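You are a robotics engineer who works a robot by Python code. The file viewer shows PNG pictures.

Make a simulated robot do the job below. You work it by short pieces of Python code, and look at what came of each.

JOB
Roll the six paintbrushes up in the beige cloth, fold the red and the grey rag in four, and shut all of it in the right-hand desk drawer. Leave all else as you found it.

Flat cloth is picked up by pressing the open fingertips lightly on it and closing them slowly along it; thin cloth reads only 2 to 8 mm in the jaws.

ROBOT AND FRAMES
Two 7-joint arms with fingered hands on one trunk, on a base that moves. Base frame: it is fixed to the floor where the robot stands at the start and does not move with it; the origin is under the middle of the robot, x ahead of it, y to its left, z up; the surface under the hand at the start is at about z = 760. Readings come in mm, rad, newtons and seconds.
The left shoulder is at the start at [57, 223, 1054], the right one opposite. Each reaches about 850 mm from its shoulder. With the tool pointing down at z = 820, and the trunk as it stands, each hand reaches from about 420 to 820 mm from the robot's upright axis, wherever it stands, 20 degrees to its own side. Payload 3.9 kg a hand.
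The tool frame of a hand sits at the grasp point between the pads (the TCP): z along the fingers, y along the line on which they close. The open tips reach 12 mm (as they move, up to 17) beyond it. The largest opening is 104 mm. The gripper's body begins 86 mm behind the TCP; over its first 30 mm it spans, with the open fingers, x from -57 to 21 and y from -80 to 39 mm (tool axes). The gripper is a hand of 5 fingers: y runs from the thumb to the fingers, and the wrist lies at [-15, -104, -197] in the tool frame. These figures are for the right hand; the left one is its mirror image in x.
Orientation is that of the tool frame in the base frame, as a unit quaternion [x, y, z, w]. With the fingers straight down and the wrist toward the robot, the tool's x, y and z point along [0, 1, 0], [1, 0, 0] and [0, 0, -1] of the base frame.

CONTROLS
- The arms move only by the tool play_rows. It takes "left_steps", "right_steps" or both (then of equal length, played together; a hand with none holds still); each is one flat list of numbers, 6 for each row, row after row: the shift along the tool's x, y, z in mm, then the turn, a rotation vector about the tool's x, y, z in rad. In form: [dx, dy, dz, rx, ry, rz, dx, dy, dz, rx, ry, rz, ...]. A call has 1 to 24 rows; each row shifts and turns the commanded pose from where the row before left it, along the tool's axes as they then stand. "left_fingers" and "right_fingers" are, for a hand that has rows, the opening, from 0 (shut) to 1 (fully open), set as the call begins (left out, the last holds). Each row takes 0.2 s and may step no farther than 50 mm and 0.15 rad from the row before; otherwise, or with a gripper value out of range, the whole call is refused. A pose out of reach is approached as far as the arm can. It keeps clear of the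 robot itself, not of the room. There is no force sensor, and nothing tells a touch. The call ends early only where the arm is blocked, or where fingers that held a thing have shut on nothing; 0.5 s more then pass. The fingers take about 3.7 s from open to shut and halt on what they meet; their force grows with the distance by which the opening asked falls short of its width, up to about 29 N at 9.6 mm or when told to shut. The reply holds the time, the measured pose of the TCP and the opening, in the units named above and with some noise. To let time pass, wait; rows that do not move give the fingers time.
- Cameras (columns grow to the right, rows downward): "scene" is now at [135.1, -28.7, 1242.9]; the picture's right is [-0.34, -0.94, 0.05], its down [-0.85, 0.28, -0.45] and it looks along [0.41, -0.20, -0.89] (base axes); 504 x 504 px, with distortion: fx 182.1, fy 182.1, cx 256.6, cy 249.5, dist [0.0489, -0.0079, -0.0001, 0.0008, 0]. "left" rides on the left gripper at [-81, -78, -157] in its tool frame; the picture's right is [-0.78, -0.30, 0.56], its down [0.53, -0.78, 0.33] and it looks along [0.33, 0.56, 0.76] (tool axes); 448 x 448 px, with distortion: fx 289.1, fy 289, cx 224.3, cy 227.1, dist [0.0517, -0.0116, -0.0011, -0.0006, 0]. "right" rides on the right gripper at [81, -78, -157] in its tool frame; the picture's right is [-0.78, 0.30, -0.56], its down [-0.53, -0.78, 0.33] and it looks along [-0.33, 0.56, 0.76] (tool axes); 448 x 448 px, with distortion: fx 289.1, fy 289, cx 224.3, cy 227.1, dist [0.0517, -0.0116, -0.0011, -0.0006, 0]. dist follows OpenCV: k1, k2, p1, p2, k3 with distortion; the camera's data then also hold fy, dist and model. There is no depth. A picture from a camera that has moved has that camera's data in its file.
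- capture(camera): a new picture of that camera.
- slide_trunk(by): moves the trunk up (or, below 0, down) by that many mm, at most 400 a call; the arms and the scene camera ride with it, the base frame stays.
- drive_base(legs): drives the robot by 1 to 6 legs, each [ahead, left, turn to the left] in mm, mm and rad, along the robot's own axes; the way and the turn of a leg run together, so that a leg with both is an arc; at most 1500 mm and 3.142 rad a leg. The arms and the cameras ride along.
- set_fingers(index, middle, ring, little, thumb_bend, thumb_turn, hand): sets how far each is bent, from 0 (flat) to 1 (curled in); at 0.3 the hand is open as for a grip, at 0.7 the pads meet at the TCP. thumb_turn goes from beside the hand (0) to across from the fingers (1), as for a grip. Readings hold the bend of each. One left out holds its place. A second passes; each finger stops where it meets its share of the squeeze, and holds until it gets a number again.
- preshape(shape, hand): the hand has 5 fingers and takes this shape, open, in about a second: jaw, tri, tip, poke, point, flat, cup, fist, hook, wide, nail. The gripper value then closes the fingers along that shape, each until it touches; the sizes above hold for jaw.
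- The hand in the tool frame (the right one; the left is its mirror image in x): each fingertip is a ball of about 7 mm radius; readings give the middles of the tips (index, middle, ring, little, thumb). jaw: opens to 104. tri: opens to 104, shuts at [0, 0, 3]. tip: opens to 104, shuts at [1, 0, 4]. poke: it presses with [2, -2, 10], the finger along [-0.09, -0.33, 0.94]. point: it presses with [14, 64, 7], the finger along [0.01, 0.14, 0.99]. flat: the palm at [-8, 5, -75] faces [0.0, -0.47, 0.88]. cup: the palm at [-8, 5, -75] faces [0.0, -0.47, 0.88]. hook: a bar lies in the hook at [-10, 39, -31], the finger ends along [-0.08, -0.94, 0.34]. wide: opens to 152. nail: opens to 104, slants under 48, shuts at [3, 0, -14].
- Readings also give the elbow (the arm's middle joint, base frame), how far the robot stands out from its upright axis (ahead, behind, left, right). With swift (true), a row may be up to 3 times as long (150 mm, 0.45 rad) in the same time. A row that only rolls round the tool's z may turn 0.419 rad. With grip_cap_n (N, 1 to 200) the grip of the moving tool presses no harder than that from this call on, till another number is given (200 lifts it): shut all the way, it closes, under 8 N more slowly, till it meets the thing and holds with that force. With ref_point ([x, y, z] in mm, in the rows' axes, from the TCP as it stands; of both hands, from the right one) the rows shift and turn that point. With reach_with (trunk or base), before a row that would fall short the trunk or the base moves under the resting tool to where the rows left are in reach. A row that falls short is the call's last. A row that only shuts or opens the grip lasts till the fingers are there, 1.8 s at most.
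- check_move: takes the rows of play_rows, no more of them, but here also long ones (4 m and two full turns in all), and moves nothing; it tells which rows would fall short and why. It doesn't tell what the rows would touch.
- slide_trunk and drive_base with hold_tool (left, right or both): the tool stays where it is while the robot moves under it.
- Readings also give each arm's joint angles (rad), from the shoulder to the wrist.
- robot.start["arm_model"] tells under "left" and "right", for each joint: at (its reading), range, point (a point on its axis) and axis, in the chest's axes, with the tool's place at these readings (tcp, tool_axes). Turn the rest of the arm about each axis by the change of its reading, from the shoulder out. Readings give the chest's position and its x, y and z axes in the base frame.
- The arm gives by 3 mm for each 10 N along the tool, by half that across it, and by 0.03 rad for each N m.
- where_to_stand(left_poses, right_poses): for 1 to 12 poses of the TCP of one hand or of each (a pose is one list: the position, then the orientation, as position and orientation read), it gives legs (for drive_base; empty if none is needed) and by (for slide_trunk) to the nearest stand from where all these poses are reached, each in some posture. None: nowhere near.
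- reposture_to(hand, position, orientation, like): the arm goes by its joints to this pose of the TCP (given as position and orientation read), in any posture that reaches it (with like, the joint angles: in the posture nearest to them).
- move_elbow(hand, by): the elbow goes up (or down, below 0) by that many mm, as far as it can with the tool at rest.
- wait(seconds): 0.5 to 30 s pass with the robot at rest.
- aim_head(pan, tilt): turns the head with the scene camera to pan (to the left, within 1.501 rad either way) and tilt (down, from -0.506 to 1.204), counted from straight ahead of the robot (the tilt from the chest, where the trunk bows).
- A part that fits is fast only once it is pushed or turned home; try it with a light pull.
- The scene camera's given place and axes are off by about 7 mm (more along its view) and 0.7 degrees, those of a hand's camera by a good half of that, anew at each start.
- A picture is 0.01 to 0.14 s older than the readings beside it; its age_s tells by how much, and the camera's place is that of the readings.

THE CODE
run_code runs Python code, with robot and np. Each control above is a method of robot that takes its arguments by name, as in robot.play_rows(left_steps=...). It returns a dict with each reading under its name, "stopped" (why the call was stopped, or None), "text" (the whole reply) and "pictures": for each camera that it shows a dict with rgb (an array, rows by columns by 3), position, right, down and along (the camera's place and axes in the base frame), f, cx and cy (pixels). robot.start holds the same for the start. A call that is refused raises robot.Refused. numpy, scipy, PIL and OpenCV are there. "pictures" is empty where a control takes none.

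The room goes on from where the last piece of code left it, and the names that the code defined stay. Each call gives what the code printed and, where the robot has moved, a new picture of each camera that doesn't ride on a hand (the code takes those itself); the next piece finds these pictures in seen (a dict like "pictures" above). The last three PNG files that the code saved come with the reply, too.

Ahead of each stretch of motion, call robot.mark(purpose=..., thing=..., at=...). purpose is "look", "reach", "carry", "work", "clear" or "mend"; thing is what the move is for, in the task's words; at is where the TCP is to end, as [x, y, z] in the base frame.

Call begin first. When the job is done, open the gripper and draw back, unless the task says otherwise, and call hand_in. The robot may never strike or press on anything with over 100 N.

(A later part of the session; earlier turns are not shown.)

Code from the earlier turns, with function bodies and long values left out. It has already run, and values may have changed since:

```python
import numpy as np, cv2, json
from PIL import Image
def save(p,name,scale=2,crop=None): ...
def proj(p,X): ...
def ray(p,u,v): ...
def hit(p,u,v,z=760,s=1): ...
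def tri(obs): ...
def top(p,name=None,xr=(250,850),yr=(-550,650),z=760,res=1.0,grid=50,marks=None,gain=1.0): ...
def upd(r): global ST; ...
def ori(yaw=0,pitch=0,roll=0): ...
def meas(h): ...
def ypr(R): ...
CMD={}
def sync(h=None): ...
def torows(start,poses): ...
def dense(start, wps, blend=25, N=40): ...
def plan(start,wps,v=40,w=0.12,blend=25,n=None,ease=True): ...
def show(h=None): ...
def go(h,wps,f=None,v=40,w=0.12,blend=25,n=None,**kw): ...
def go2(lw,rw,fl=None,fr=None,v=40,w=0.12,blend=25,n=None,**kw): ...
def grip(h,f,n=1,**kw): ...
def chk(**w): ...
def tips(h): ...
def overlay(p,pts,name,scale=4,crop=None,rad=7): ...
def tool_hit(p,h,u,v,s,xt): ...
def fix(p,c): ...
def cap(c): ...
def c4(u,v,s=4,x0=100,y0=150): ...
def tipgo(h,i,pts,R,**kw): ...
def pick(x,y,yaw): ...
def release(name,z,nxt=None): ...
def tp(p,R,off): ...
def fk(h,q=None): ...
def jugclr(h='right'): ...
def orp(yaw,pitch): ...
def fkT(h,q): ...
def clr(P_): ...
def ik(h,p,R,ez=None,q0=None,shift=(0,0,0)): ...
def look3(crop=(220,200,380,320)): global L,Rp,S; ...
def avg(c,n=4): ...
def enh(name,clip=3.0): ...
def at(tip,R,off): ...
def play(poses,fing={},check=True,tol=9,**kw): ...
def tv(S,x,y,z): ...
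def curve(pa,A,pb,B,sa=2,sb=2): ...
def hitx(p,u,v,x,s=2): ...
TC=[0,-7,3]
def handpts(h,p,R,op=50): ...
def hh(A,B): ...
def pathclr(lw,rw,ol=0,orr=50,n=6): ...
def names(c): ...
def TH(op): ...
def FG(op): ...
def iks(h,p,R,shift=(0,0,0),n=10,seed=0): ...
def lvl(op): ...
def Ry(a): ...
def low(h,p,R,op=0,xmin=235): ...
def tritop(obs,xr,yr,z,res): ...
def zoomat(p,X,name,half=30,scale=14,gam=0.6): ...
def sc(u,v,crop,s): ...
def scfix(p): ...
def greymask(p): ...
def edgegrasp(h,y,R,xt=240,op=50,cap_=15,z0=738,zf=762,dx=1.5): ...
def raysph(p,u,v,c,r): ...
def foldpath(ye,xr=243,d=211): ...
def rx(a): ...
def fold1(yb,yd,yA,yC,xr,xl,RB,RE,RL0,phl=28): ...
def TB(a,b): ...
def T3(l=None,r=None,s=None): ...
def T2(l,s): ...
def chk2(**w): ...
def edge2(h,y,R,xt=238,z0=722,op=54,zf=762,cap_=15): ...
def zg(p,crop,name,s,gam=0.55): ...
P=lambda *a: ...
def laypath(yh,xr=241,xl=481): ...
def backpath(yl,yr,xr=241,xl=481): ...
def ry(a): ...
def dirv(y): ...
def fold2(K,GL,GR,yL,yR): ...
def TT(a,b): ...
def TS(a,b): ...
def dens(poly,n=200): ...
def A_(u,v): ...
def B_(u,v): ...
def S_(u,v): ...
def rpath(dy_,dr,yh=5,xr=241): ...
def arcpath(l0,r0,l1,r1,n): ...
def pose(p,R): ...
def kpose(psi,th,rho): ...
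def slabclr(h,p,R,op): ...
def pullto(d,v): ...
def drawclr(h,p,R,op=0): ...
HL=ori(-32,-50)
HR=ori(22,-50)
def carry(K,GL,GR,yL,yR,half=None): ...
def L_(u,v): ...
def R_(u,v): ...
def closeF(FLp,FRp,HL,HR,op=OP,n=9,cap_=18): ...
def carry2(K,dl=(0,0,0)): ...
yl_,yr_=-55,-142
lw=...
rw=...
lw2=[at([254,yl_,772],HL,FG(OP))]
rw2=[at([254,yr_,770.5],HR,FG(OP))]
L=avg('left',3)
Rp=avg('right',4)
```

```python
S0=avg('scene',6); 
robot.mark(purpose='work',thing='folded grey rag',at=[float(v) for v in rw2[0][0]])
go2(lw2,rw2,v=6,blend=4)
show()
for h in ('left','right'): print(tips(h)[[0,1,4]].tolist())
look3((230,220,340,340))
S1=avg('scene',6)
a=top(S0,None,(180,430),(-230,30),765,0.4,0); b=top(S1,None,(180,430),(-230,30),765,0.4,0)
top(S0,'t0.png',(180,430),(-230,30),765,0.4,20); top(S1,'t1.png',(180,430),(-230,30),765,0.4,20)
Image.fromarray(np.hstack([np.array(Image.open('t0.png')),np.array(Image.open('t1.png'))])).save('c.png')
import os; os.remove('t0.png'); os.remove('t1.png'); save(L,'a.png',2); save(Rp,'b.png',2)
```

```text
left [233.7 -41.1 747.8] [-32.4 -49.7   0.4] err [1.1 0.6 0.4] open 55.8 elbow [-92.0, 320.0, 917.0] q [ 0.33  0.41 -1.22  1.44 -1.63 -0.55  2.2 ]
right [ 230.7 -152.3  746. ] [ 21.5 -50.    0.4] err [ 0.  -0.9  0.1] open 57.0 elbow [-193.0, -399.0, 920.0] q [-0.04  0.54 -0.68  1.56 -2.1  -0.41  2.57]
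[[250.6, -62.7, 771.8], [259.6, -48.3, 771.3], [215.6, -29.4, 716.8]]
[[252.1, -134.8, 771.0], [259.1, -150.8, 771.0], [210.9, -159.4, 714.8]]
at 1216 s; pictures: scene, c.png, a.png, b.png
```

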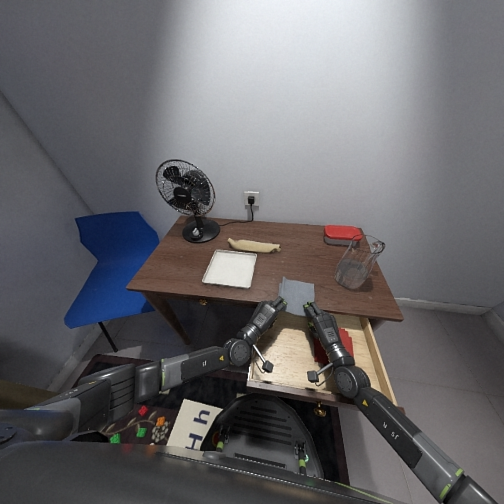

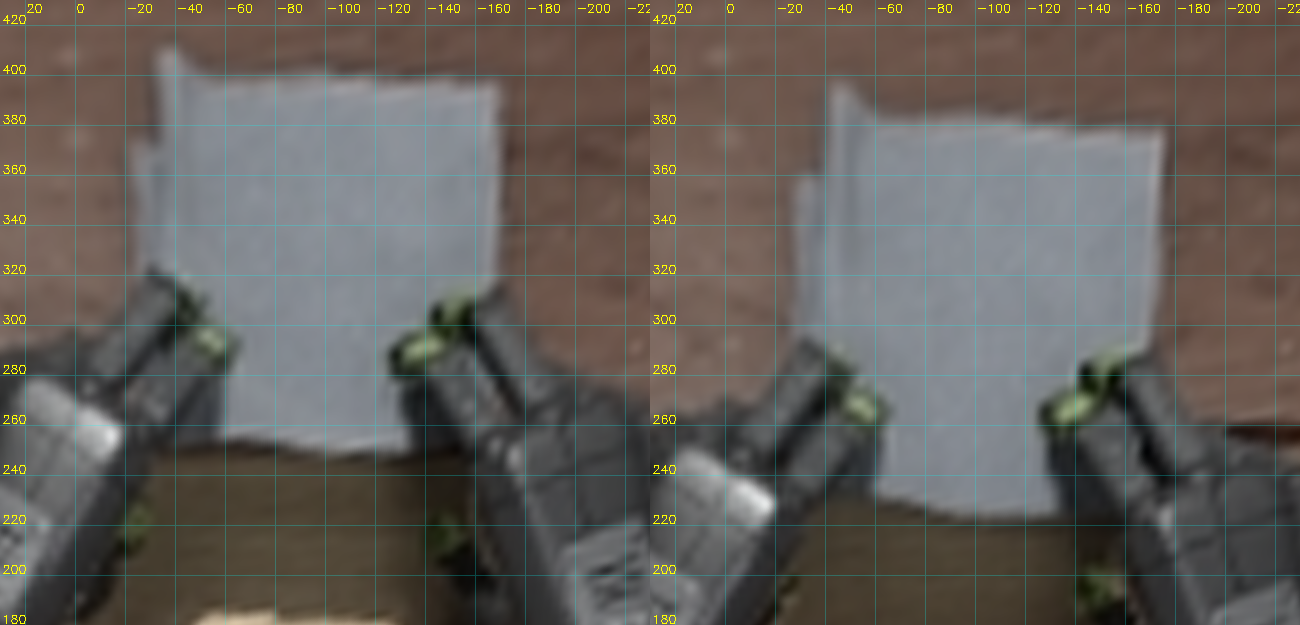

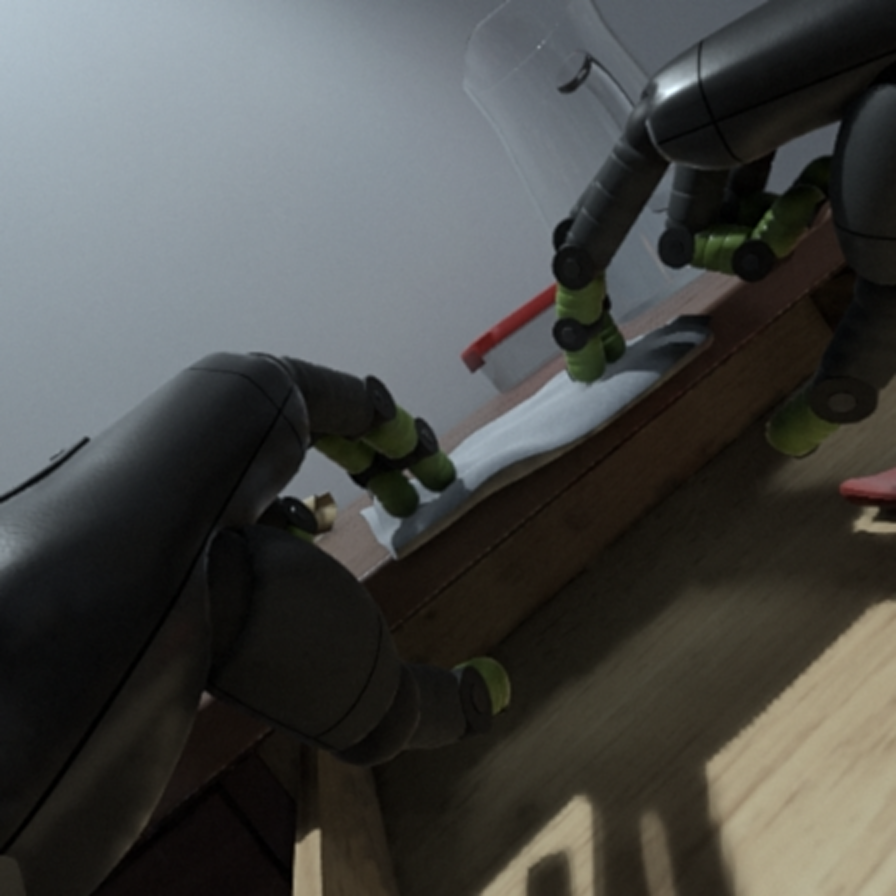

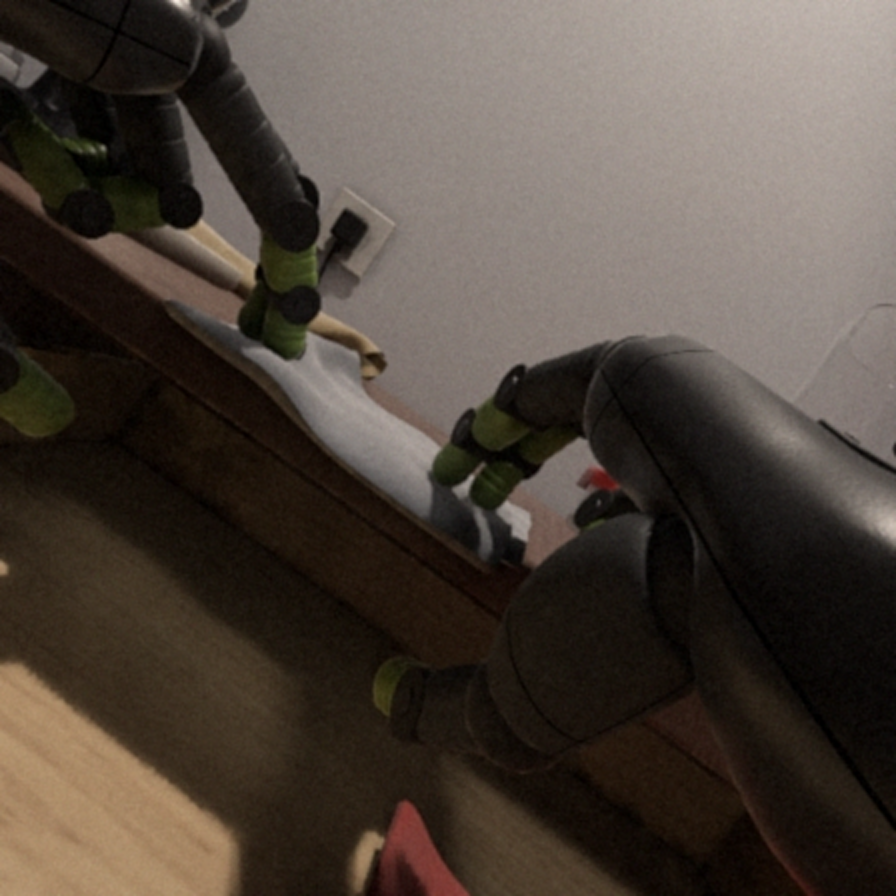

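```python
robot.mark(purpose='reach',thing='folded grey rag',at=[float(v) for v in at(P(251,yr_,774),HR,FG(4))[0]])
closeF(P(251,yl_,775),P(251,yr_,774),HL,HR)
look3((230,220,340,340))
```

```text
left [243.6 -50.2 772.6] [-32.3 -49.9   0.2] err [-0.2  0.3  2.2] open 0.0 elbow [-89.0, 317.0, 915.9] q [ 0.33  0.4  -1.17  1.5  -1.53 -0.5   2.07]
right [ 243.  -145.7  772.7] [ 21.3 -50.3   0.7] err [-0.2 -0.5  3.3] open 0.0 elbow [-198.0, -388.0, 914.0] q [-0.06  0.5  -0.59  1.63 -2.07 -0.3   2.49]
[[247.4, -56.9, 772.9], [251.5, -48.9, 772.6], [241.1, -48.8, 762.3]] [14.75330471 14.63762276]
[[246.5, -138.7, 773.6], [252.2, -149.5, 772.3], [238.9, -146.8, 761.2]] [16.64722199 17.53254117]
at 1220 s; pictures: scene, a.png, b.png, c.png
```

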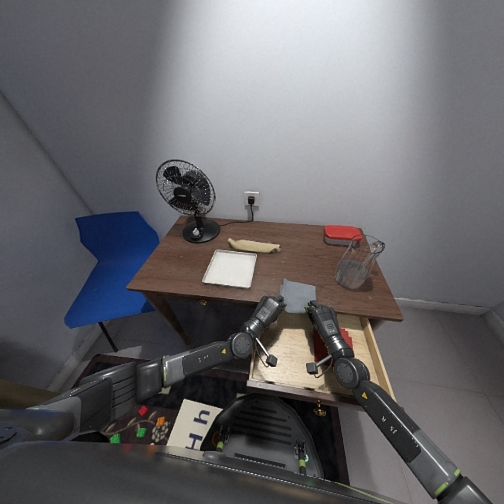

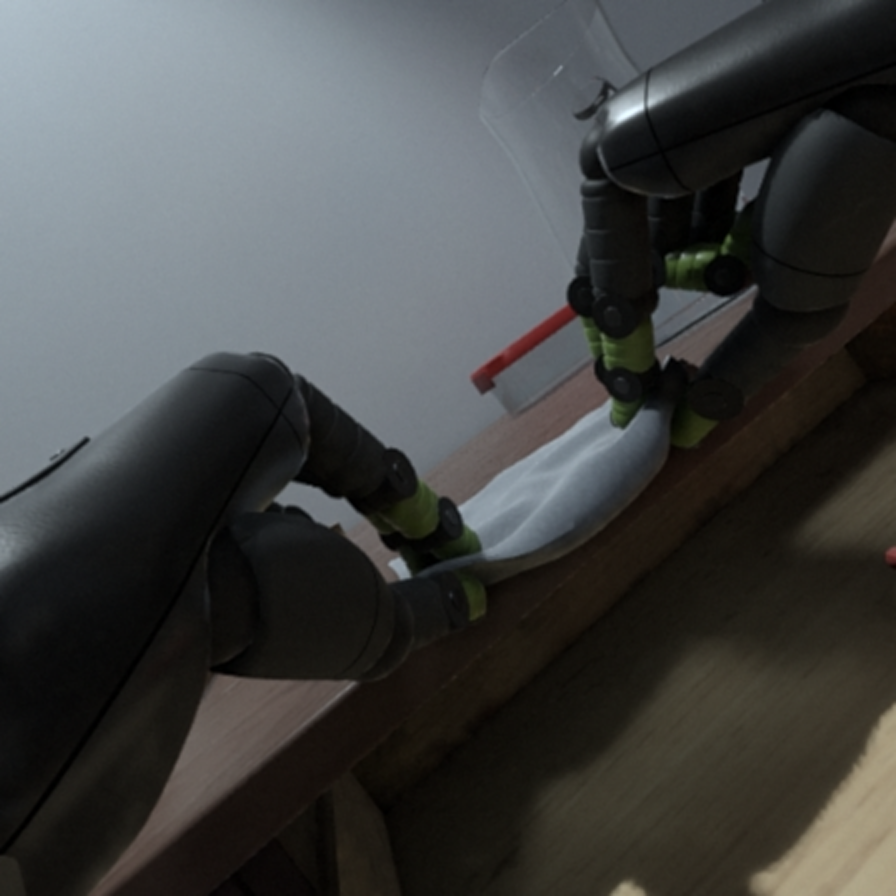

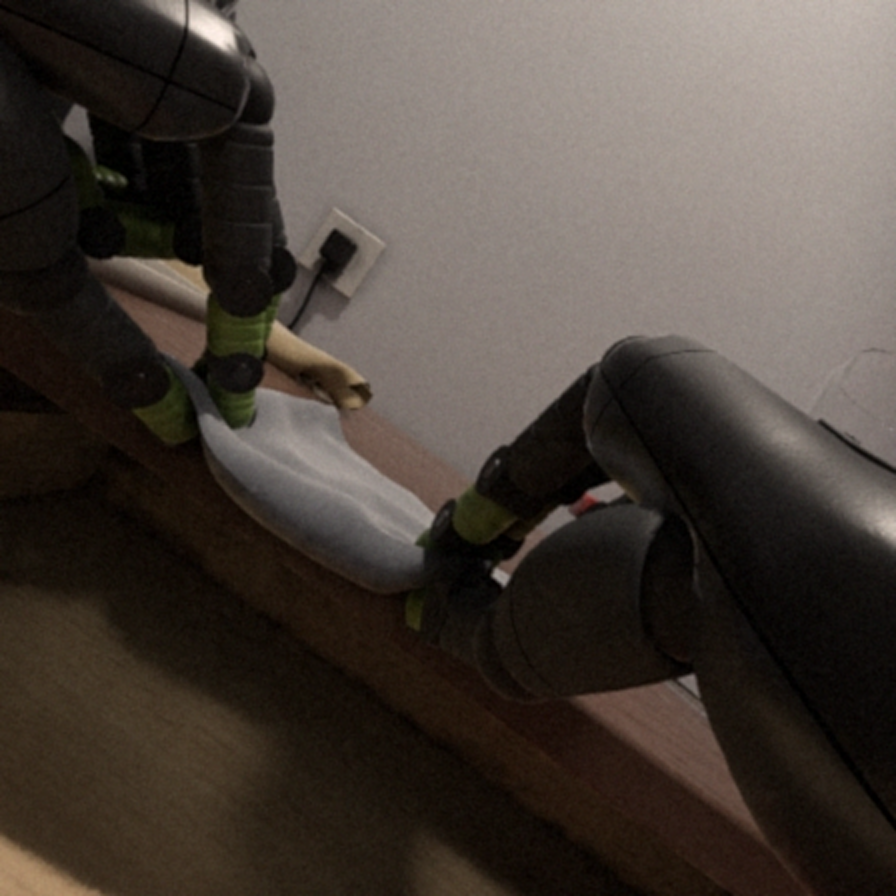

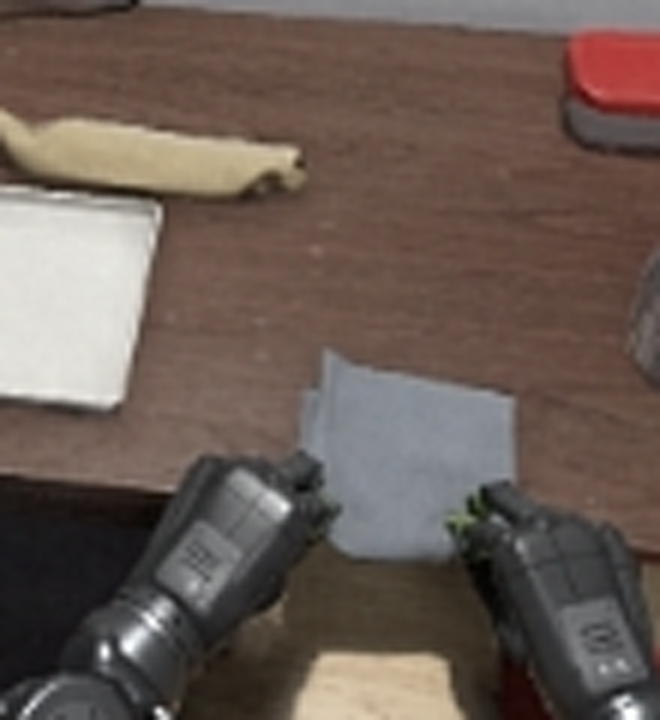

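```python
TL=CMD['left'][0]+HL.apply([0,0,3]); TR=CMD['right'][0]+HR.apply([0,0,3]); print(TL,TR)
K1=[(236,0,800,5),(218,0,850,14),(192,4,884,22),(145,12,862,30),(108,18,808,38)]
K2=[(112,18,785,40),(128,18,762,42),(155,18,735,44),(183,18,706,46),(208,18,683,46)]
A1,B1=carry2(K1,dl=(0,3,0)); A2,B2=carry2(K2,dl=(0,4,0))
print(chk2(left=A1+A2,right=B1+B2))
print(pathclr(A1+A2,B1+B2,0,0))
for (p,R),(q,Q) in zip(A1+A2,B1+B2):
    print(np.round(p),np.round(q),drawclr('left',p,R,0),drawclr('right',q,Q,0),drawclr('left',p,R,30),drawclr('right',q,Q,30),np.round(R.apply([0,0,1]),2),np.round(R.apply([0,1,0]),2),np.round(Q.apply([0,0,1]),2))
```

```text
[245.76914546 -51.73139931 768.42699382] [ 245.28102734 -144.31061494  767.42699382]
every row is in reach
[53, 54, 54, 54, 54, 53, 53, 52, 51, 50, 49, 49, 48, 47, 46, 45, 44, 43, 42, 41, 40, 38, 37, 36, 35, 35, 35, 34, 34, 34, 34, 34, 33, 33, 33, 32, 32, 32, 31, 31, 31, 30, 30, 30, 29, 29, 29, 29, 29, 29]
[234. -48. 802.] [ 234. -145.  802.] 32.5 32.7 29.6 30.5 [ 0.6  -0.39 -0.7 ] [ 0.6  -0.36  0.71] [ 0.65  0.28 -0.7 ]
[217. -48. 852.] [ 216. -145.  852.] 86.2 86.6 83.2 84.0 [ 0.48 -0.36 -0.8 ] [ 0.7  -0.39  0.6 ] [ 0.54  0.26 -0.8 ]
[191. -44. 887.] [ 191. -141.  887.] 123.3 125.2 127.6 128.8 [ 0.38 -0.33 -0.86] [ 0.77 -0.41  0.49] [ 0.42  0.24 -0.87]
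[144. -36. 865.] [ 144. -133.  865.] 124.8 128.0 121.8 124.1 [ 0.26 -0.3  -0.92] [ 0.82 -0.43  0.37] [ 0.3   0.21 -0.93]
[108. -30. 811.] [ 107. -127.  811.] 89.0 109.1 91.3 98.3 [ 0.13 -0.27 -0.95] [ 0.85 -0.45  0.25] [ 0.17  0.19 -0.97]
[112. -29. 788.] [ 112. -127.  788.] 67.3 94.5 71.8 83.8 [ 0.1  -0.26 -0.96] [ 0.86 -0.46  0.22] [ 0.14  0.19 -0.97]
[128. -29. 765.] [ 128. -127.  765.] 47.8 77.2 54.5 77.2 [ 0.07 -0.26 -0.96] [ 0.87 -0.46  0.19] [ 0.11  0.18 -0.98]
[155. -29. 738.] [ 155. -127.  738.] 27.1 39.3 33.1 39.3 [ 0.04 -0.25 -0.97] [ 0.87 -0.47  0.15] [ 0.07  0.18 -0.98]
[183. -29. 709.] [ 183. -127.  709.] 2.1 7.2 2.1 7.2 [ 0.01 -0.24 -0.97] [ 0.87 -0.47  0.12] [ 0.04  0.17 -0.98]
[208. -29. 686.] [ 208. -127.  686.] -13.7 -12.3 -13.7 -12.3 [ 0.01 -0.24 -0.97] [ 0.87 -0.47  0.12] [ 0.04  0.17 -0.98]
at 1220 s; pictures: scene
```

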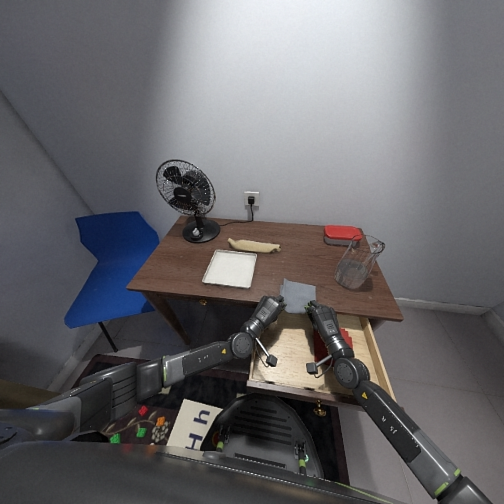

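```python
for x in (190,200,210):
  for dy in (8,16):
    o=[]
    for t in (10,15,20,25,30,35):
        A,B=carry2([(x,dy,684,t)],dl=(0,4,0))
        o.append((t,drawclr('left',*A[0],0),drawclr('right',*B[0],0),drawclr('left',*A[0],30),drawclr('right',*B[0],30)))
    print(x,dy,o)
```

```text
190 8 [(10, -11.5, -3.5, -11.5, -3.5), (15, -5.7, 12.9, -5.7, 4.2), (20, 0.8, 13.4, 0.8, 5.8), (25, 5.9, 14.0, 5.9, 7.4), (30, 8.0, 13.3, 8.0, 9.1), (35, 5.7, 10.0, 5.7, 10.0)]
190 16 [(10, -16.7, -3.5, -16.7, -3.5), (15, -9.2, 12.9, -9.2, 4.2), (20, -4.6, 13.4, -4.6, 5.8), (25, -0.2, 14.0, -0.2, 7.4), (30, 4.5, 13.3, 4.5, 9.1), (35, 5.7, 10.0, 5.7, 10.0)]
200 8 [(10, -11.5, -3.5, -11.5, -3.5), (15, -5.7, 12.9, -5.7, 4.2), (20, 0.8, 11.8, 0.8, 5.8), (25, 1.7, 7.4, 1.7, 7.4), (30, -0.9, 3.6, -0.9, 3.6), (35, -1.1, 1.1, -1.1, 1.1)]
200 16 [(10, -16.7, -3.5, -16.7, -3.5), (15, -9.2, 12.9, -9.2, 4.2), (20, -4.6, 11.8, -4.6, 5.8), (25, -0.2, 7.4, -0.2, 7.4), (30, -0.9, 3.6, -0.9, 3.6), (35, -1.1, 1.1, -1.1, 1.1)]
210 8 [(10, -11.5, -2.9, -11.5, -2.9), (15, -5.7, 6.5, -5.7, 4.2), (20, -4.4, 1.8, -4.4, 1.8), (25, -6.7, -2.4, -6.7, -2.4), (30, -5.0, -4.9, -5.0, -4.9), (35, -10.1, -3.7, -10.1, -3.7)]
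210 16 [(10, -16.7, -2.9, -16.7, -2.9), (15, -9.2, 6.5, -9.2, 4.2), (20, -4.6, 1.8, -4.6, 1.8), (25, -6.7, -2.4, -6.7, -2.4), (30, -5.0, -4.9, -5.0, -4.9), (35, -10.1, -3.7, -10.1, -3.7)]
at 1220 s; pictures: none, as the robot has not moved
```

```python
K1=[(236,0,800,5),(218,0,850,14),(192,3,884,22),(145,7,862,28),(104,9,812,32)]
K2=[(104,9,786,32),(118,8,762,31),(143,8,735,29),(171,7,706,27),(195,7,684,25)]
A1,B1=carry2(K1,dl=(0,3,0)); A2,B2=carry2(K2,dl=(0,4,0))
print(chk2(left=A1+A2,right=B1+B2))
print([(drawclr('left',p,R,0),drawclr('right',q,Q,0)) for (p,R),(q,Q) in zip(A1+A2,B1+B2)])
robot.mark(purpose='carry',thing='folded grey rag',at=[float(v) for v in B2[-1][0]])
go2(A1,B1,v=[12,16,16,18,16],blend=15)
show()
for h in ('left','right'):
    T=tips(h); print(T[[0,1,4]].tolist(),np.linalg.norm(T[:2]-T[4],axis=1))
look3((220,260,380,420))
```

```text
every row is in reach
[(32.5, 32.7), (86.2, 86.6), (123.3, 125.2), (125.2, 128.3), (97.5, 107.3), (74.3, 84.3), (56.4, 72.5), (35.0, 64.9), (20.8, 34.5), (6.5, 12.4)]
left [103.2 -38.9 815.5] [-28.1 -19.9  -8.8] err [-0.1 -0.1  0.7] open 0.0 elbow [-69.0, 377.0, 956.0] q [ 0.46  0.61 -1.4   2.17 -0.28 -0.98  1.21]
right [ 102.4 -136.8  815.8] [ 18.5 -19.    6.8] err [-0.8 -0.9  1. ] open 0.0 elbow [-336.9, -237.0, 913.0] q [-0.5  -0.01 -0.06  2.31 -2.75  0.9   2.77]
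[[105.0, -49.8, 814.3], [110.2, -32.7, 811.8], [95.9, -37.5, 809.2]] [16.12792609 15.30653455]
[[105.7, -131.0, 813.9], [109.4, -144.1, 812.4], [92.6, -141.7, 807.5]] [18.08480025 17.6638048 ]
at 1224 s; pictures: scene, a.png, b.png, c.png
```

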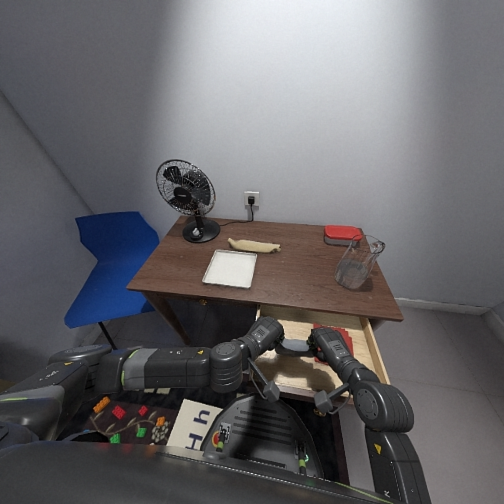

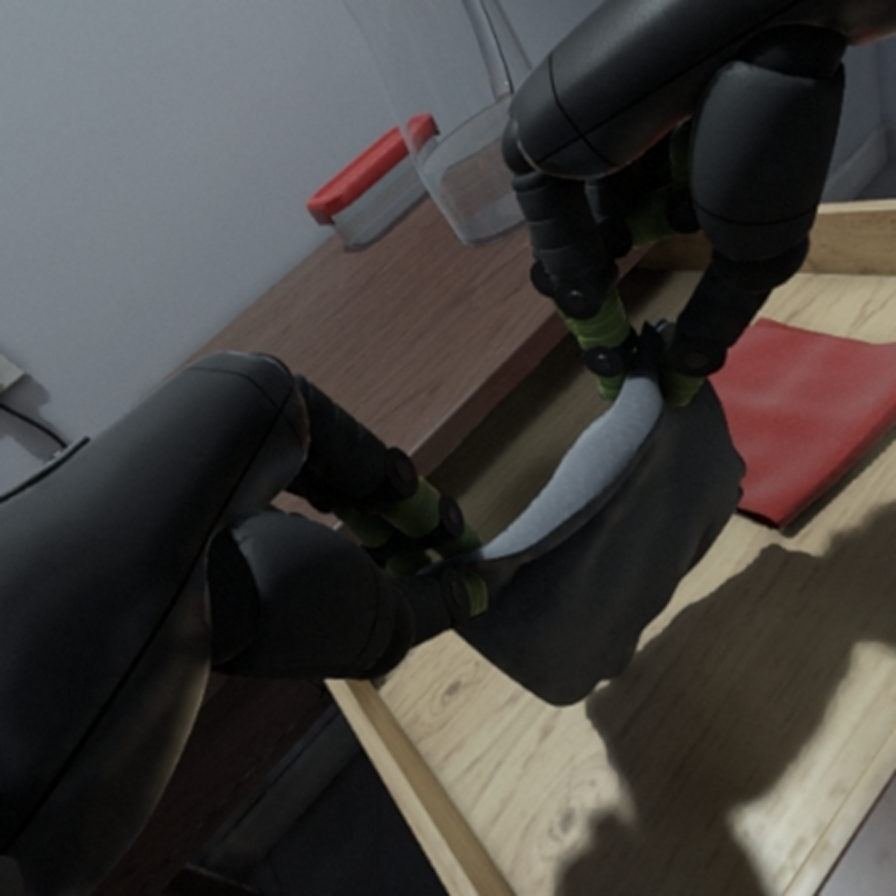

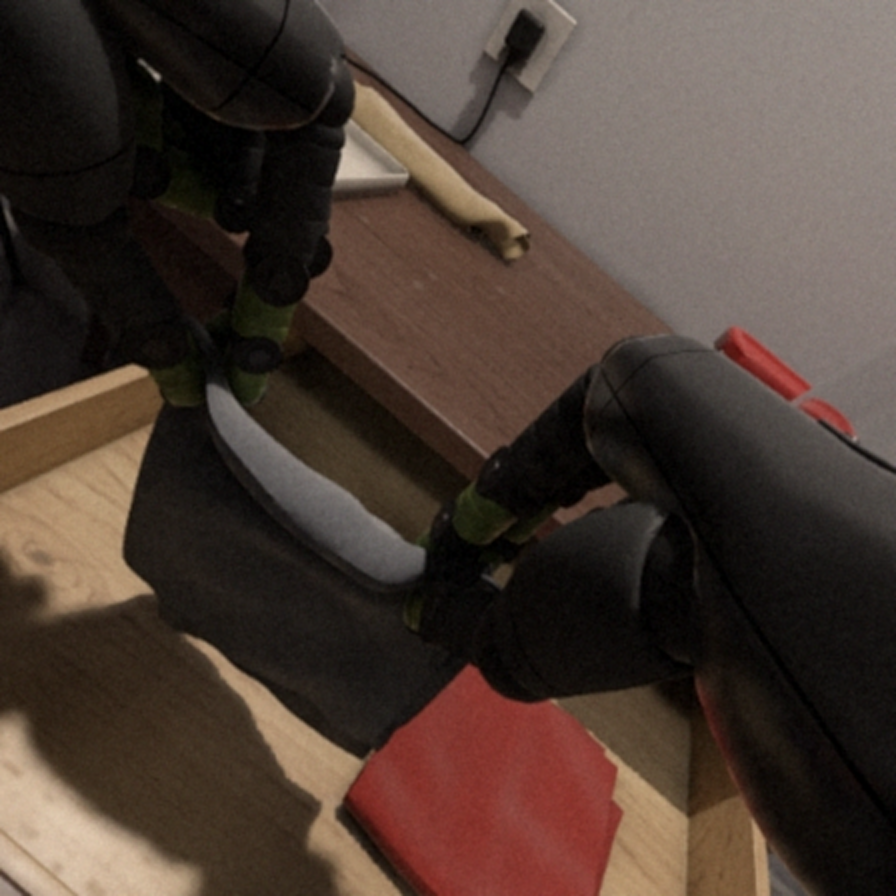

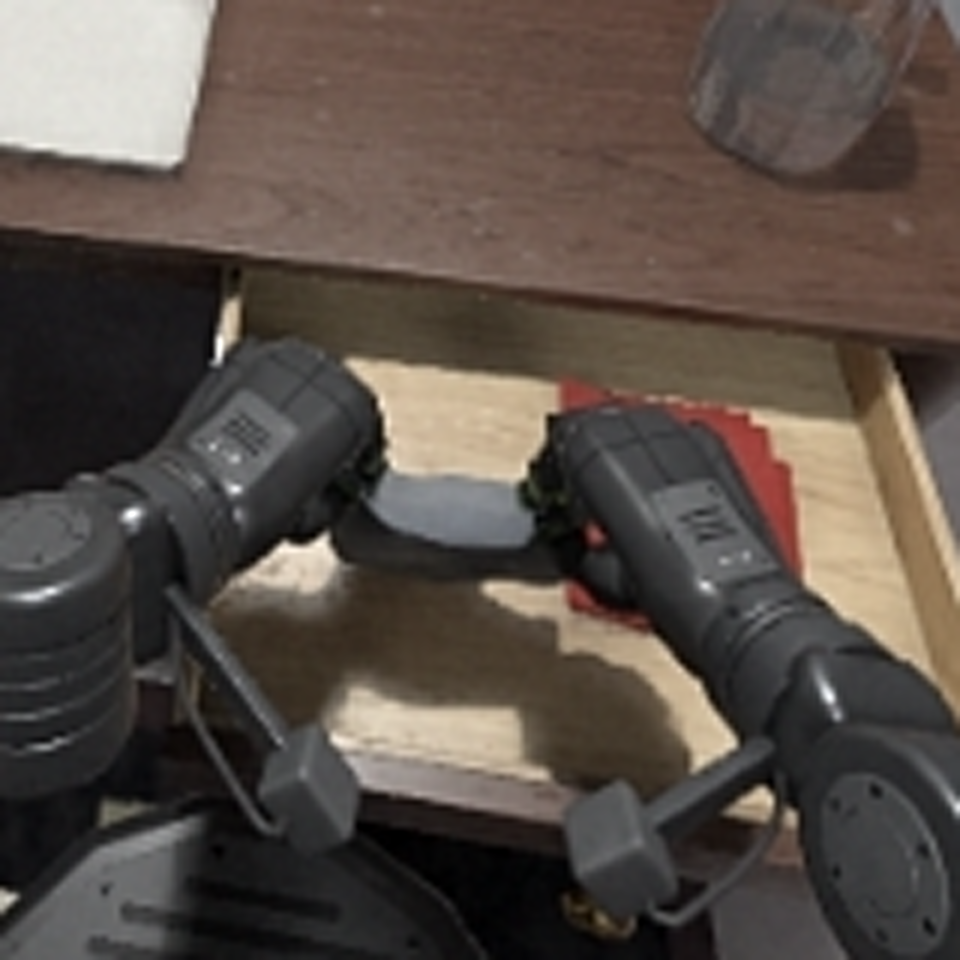

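```python
L=avg('left',6); Rp=avg('right',6)
print(tri([(L,565,703,2),(Rp,124,555,2)])); print(tri([(L,742,495,2),(Rp,365,755,2)])); print(tri([(L,625,672,2),(Rp,165,620,2)]))
zg(L,(200,140,400,380),'a.png',4,0.55); zg(Rp,(40,160,280,400),'b.png',4,0.55)
```

```text
(array([ 93.47385599, -38.86958878, 721.82277728]), [4.093349522624162, 4.093349522624058])
(array([ 108.22980352, -169.07862244,  700.6089292 ]), [2.087009704586892, 2.0870097045869294])
(array([ 93.99997289, -66.29329432, 702.77978343]), [3.313754614220733, 3.313754614220725])
at 1224 s; pictures: a.png, b.png
```

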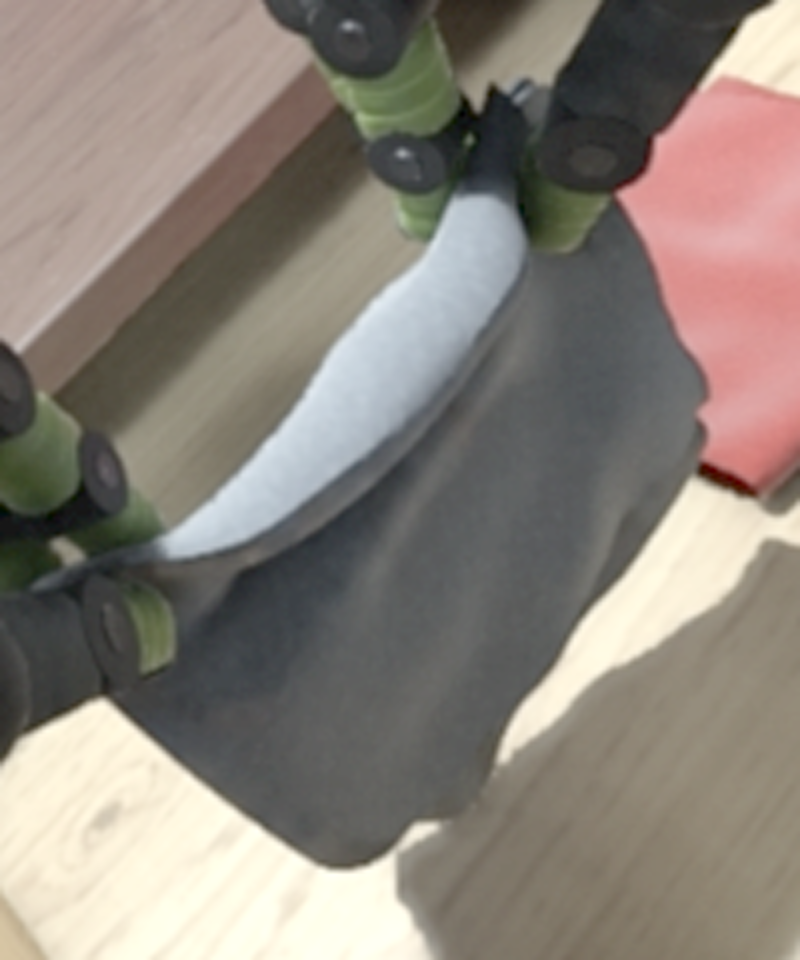

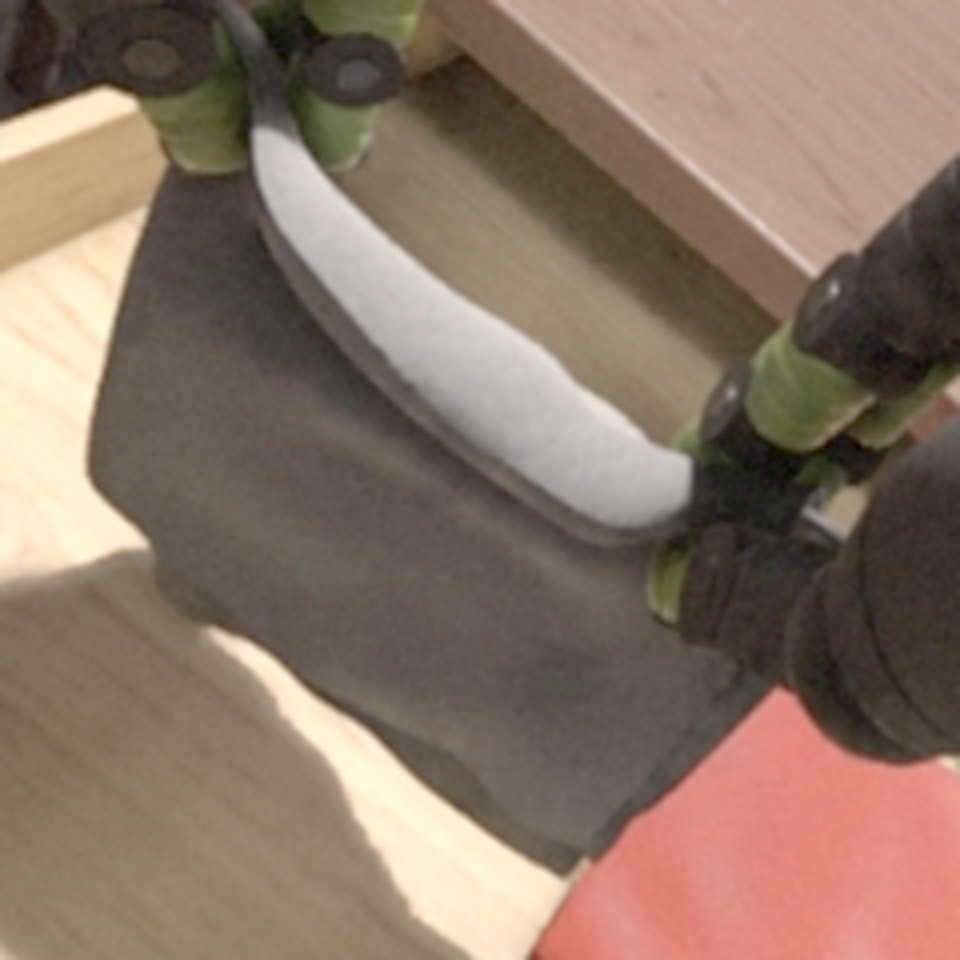

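```python
K2=[(104,10,783,32),(117,10,766,32),(141,9,742,31),(168,8,713,29),(193,7,683,27)]
A2,B2=carry2(K2,dl=(0,4,0))
print(chk2(left=A2,right=B2))
print([(drawclr('left',p,R,0),drawclr('right',q,Q,0)) for (p,R),(q,Q) in zip(A2,B2)])
go2(A2,B2,v=[12,10,10,10,9],blend=10)
show()
for h in ('left','right'):
    T=tips(h); print(T[[0,1,4]].tolist(),np.linalg.norm(T[:2]-T[4],axis=1))
look3((220,260,380,420))
```

```text
every row is in reach
[(71.2, 81.7), (57.7, 75.6), (39.9, 67.4), (21.7, 35.8), (7.3, 12.9)]
left [193.4 -39.2 687. ] [-28.2 -24.5  -7.6] err [1.3 0.6 1.3] open 0.0 elbow [-76.0, 327.9, 926.0] q [ 0.39  0.44 -1.29  1.53 -0.61 -0.48  1.45]
right [ 191.5 -137.1  687. ] [ 18.7 -23.8   6.2] err [-0.5  0.9  1.3] open 0.0 elbow [-252.0, -275.0, 886.0] q [-0.23  0.12 -0.16  1.67 -2.49  0.42  2.59]
[[195.3, -50.1, 686.2], [200.7, -33.0, 683.7], [185.8, -38.9, 680.0]] [15.94145539 16.44718821]
[[195.0, -131.3, 685.5], [198.8, -144.3, 684.1], [182.5, -141.8, 677.9]] [18.00722077 17.61760483]
at 1228 s; pictures: scene, a.png, b.png, c.png
```

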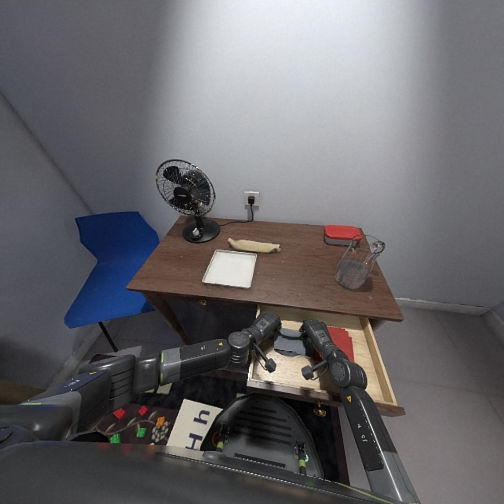

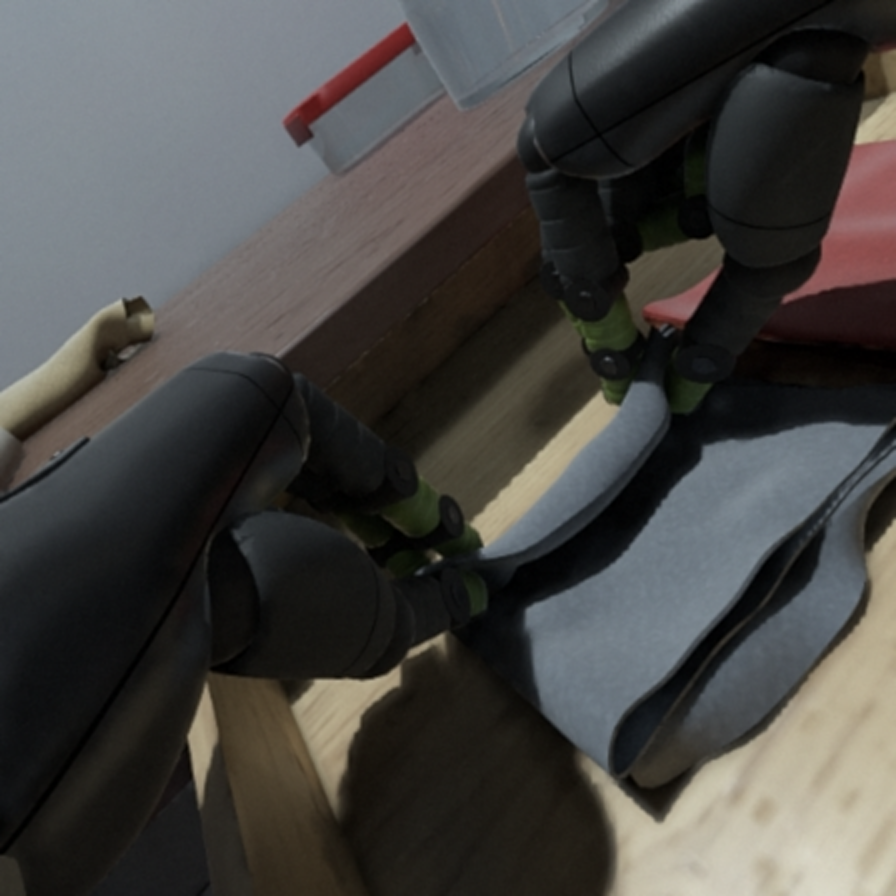

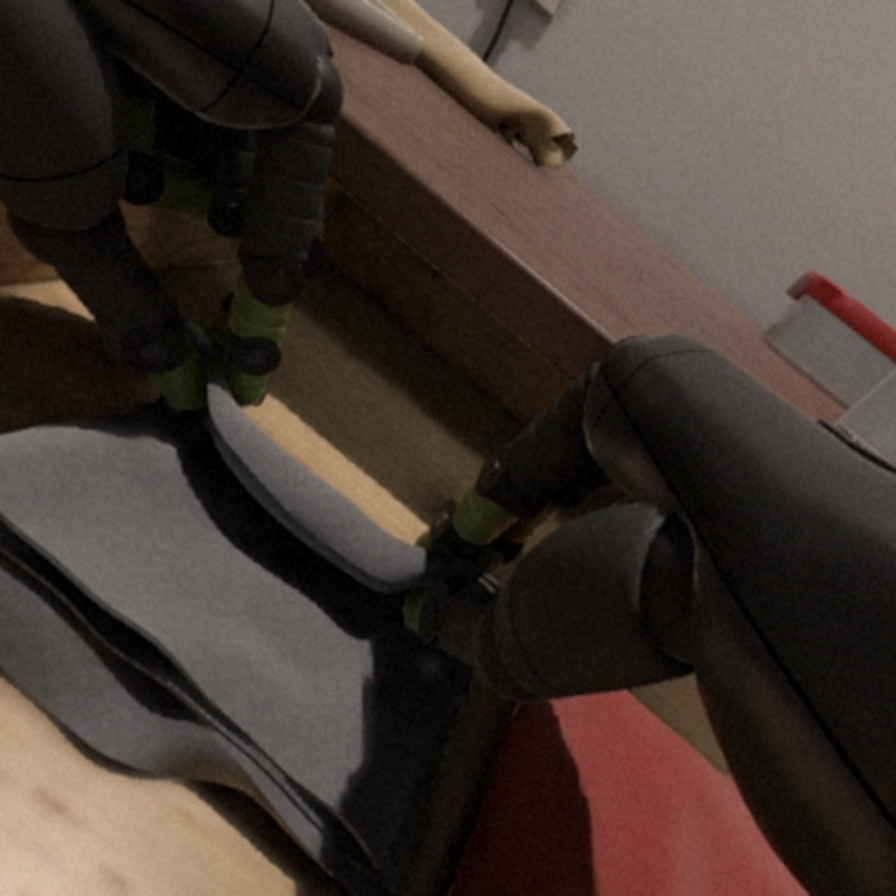

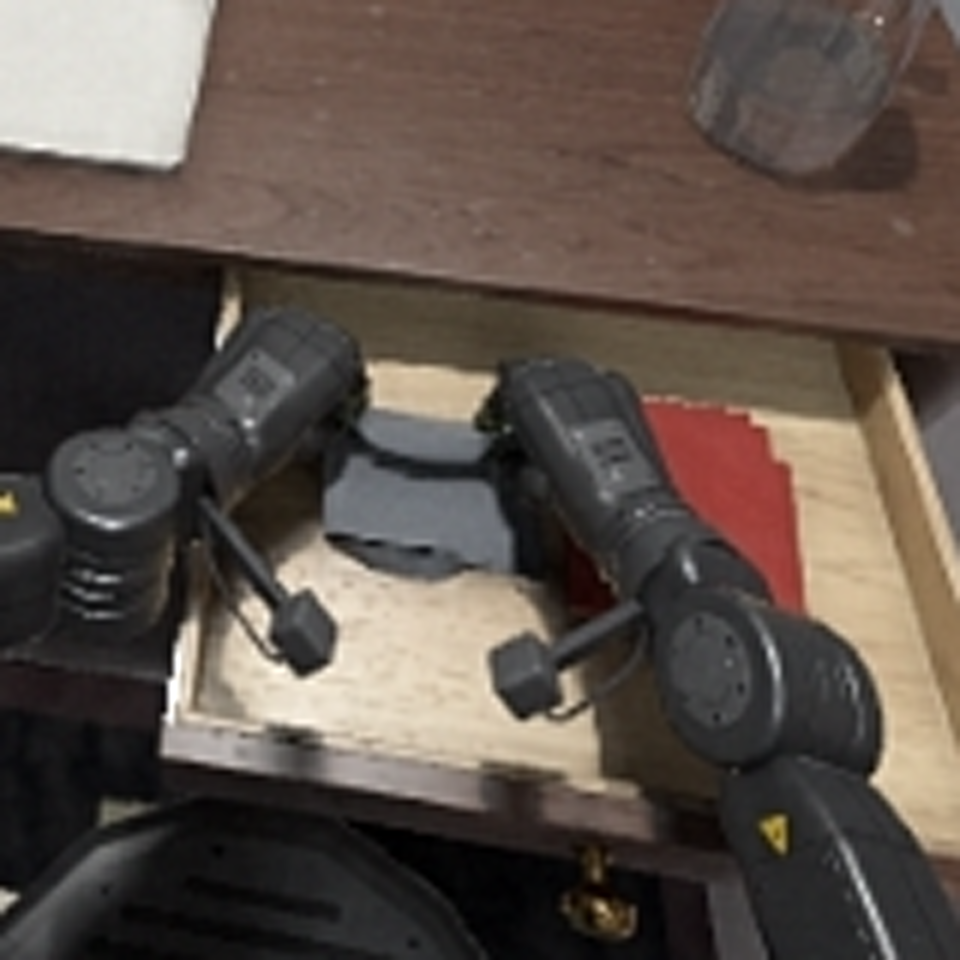

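```python
K3=[(196,7,692,26)]
A3,B3=carry2(K3,dl=(0,4,0))
print([(drawclr('left',p,R,32),drawclr('right',q,Q,32)) for (p,R),(q,Q) in zip(A3,B3)])
robot.mark(purpose='clear',thing='folded grey rag',at=[float(v) for v in B3[-1][0]])
go2(A3,B3,fl=0.31,fr=0.31,n=7,blend=2)
show()
for h in ('left','right'):
    T=tips(h); print(T[[0,1,4]].tolist(),np.linalg.norm(T[:2]-T[4],axis=1))
look3((220,260,380,420))
```

```text
[(4.2, 10.4)]
left [196.7 -38.6 695. ] [-28.3 -25.6  -7.3] err [1.7 1.2 0.3] open 32.8 elbow [-76.0, 330.0, 926.0] q [ 0.39  0.45 -1.28  1.55 -0.62 -0.49  1.45]
right [ 194.3 -138.8  695. ] [ 18.9 -24.9   5.8] err [-0.6 -0.8  0.3] open 32.6 elbow [-253.0, -276.0, 887.0] q [-0.23  0.12 -0.15  1.69 -2.48  0.42  2.58]
[[211.6, -57.3, 702.8], [220.9, -41.9, 700.5], [178.9, -28.8, 681.6]] [48.28022369 47.88340005]
[[212.7, -122.7, 702.0], [218.8, -138.7, 700.3], [175.3, -145.3, 681.9]] [48.09916839 47.69035542]
at 1230 s; pictures: scene, a.png, b.png, c.png
```

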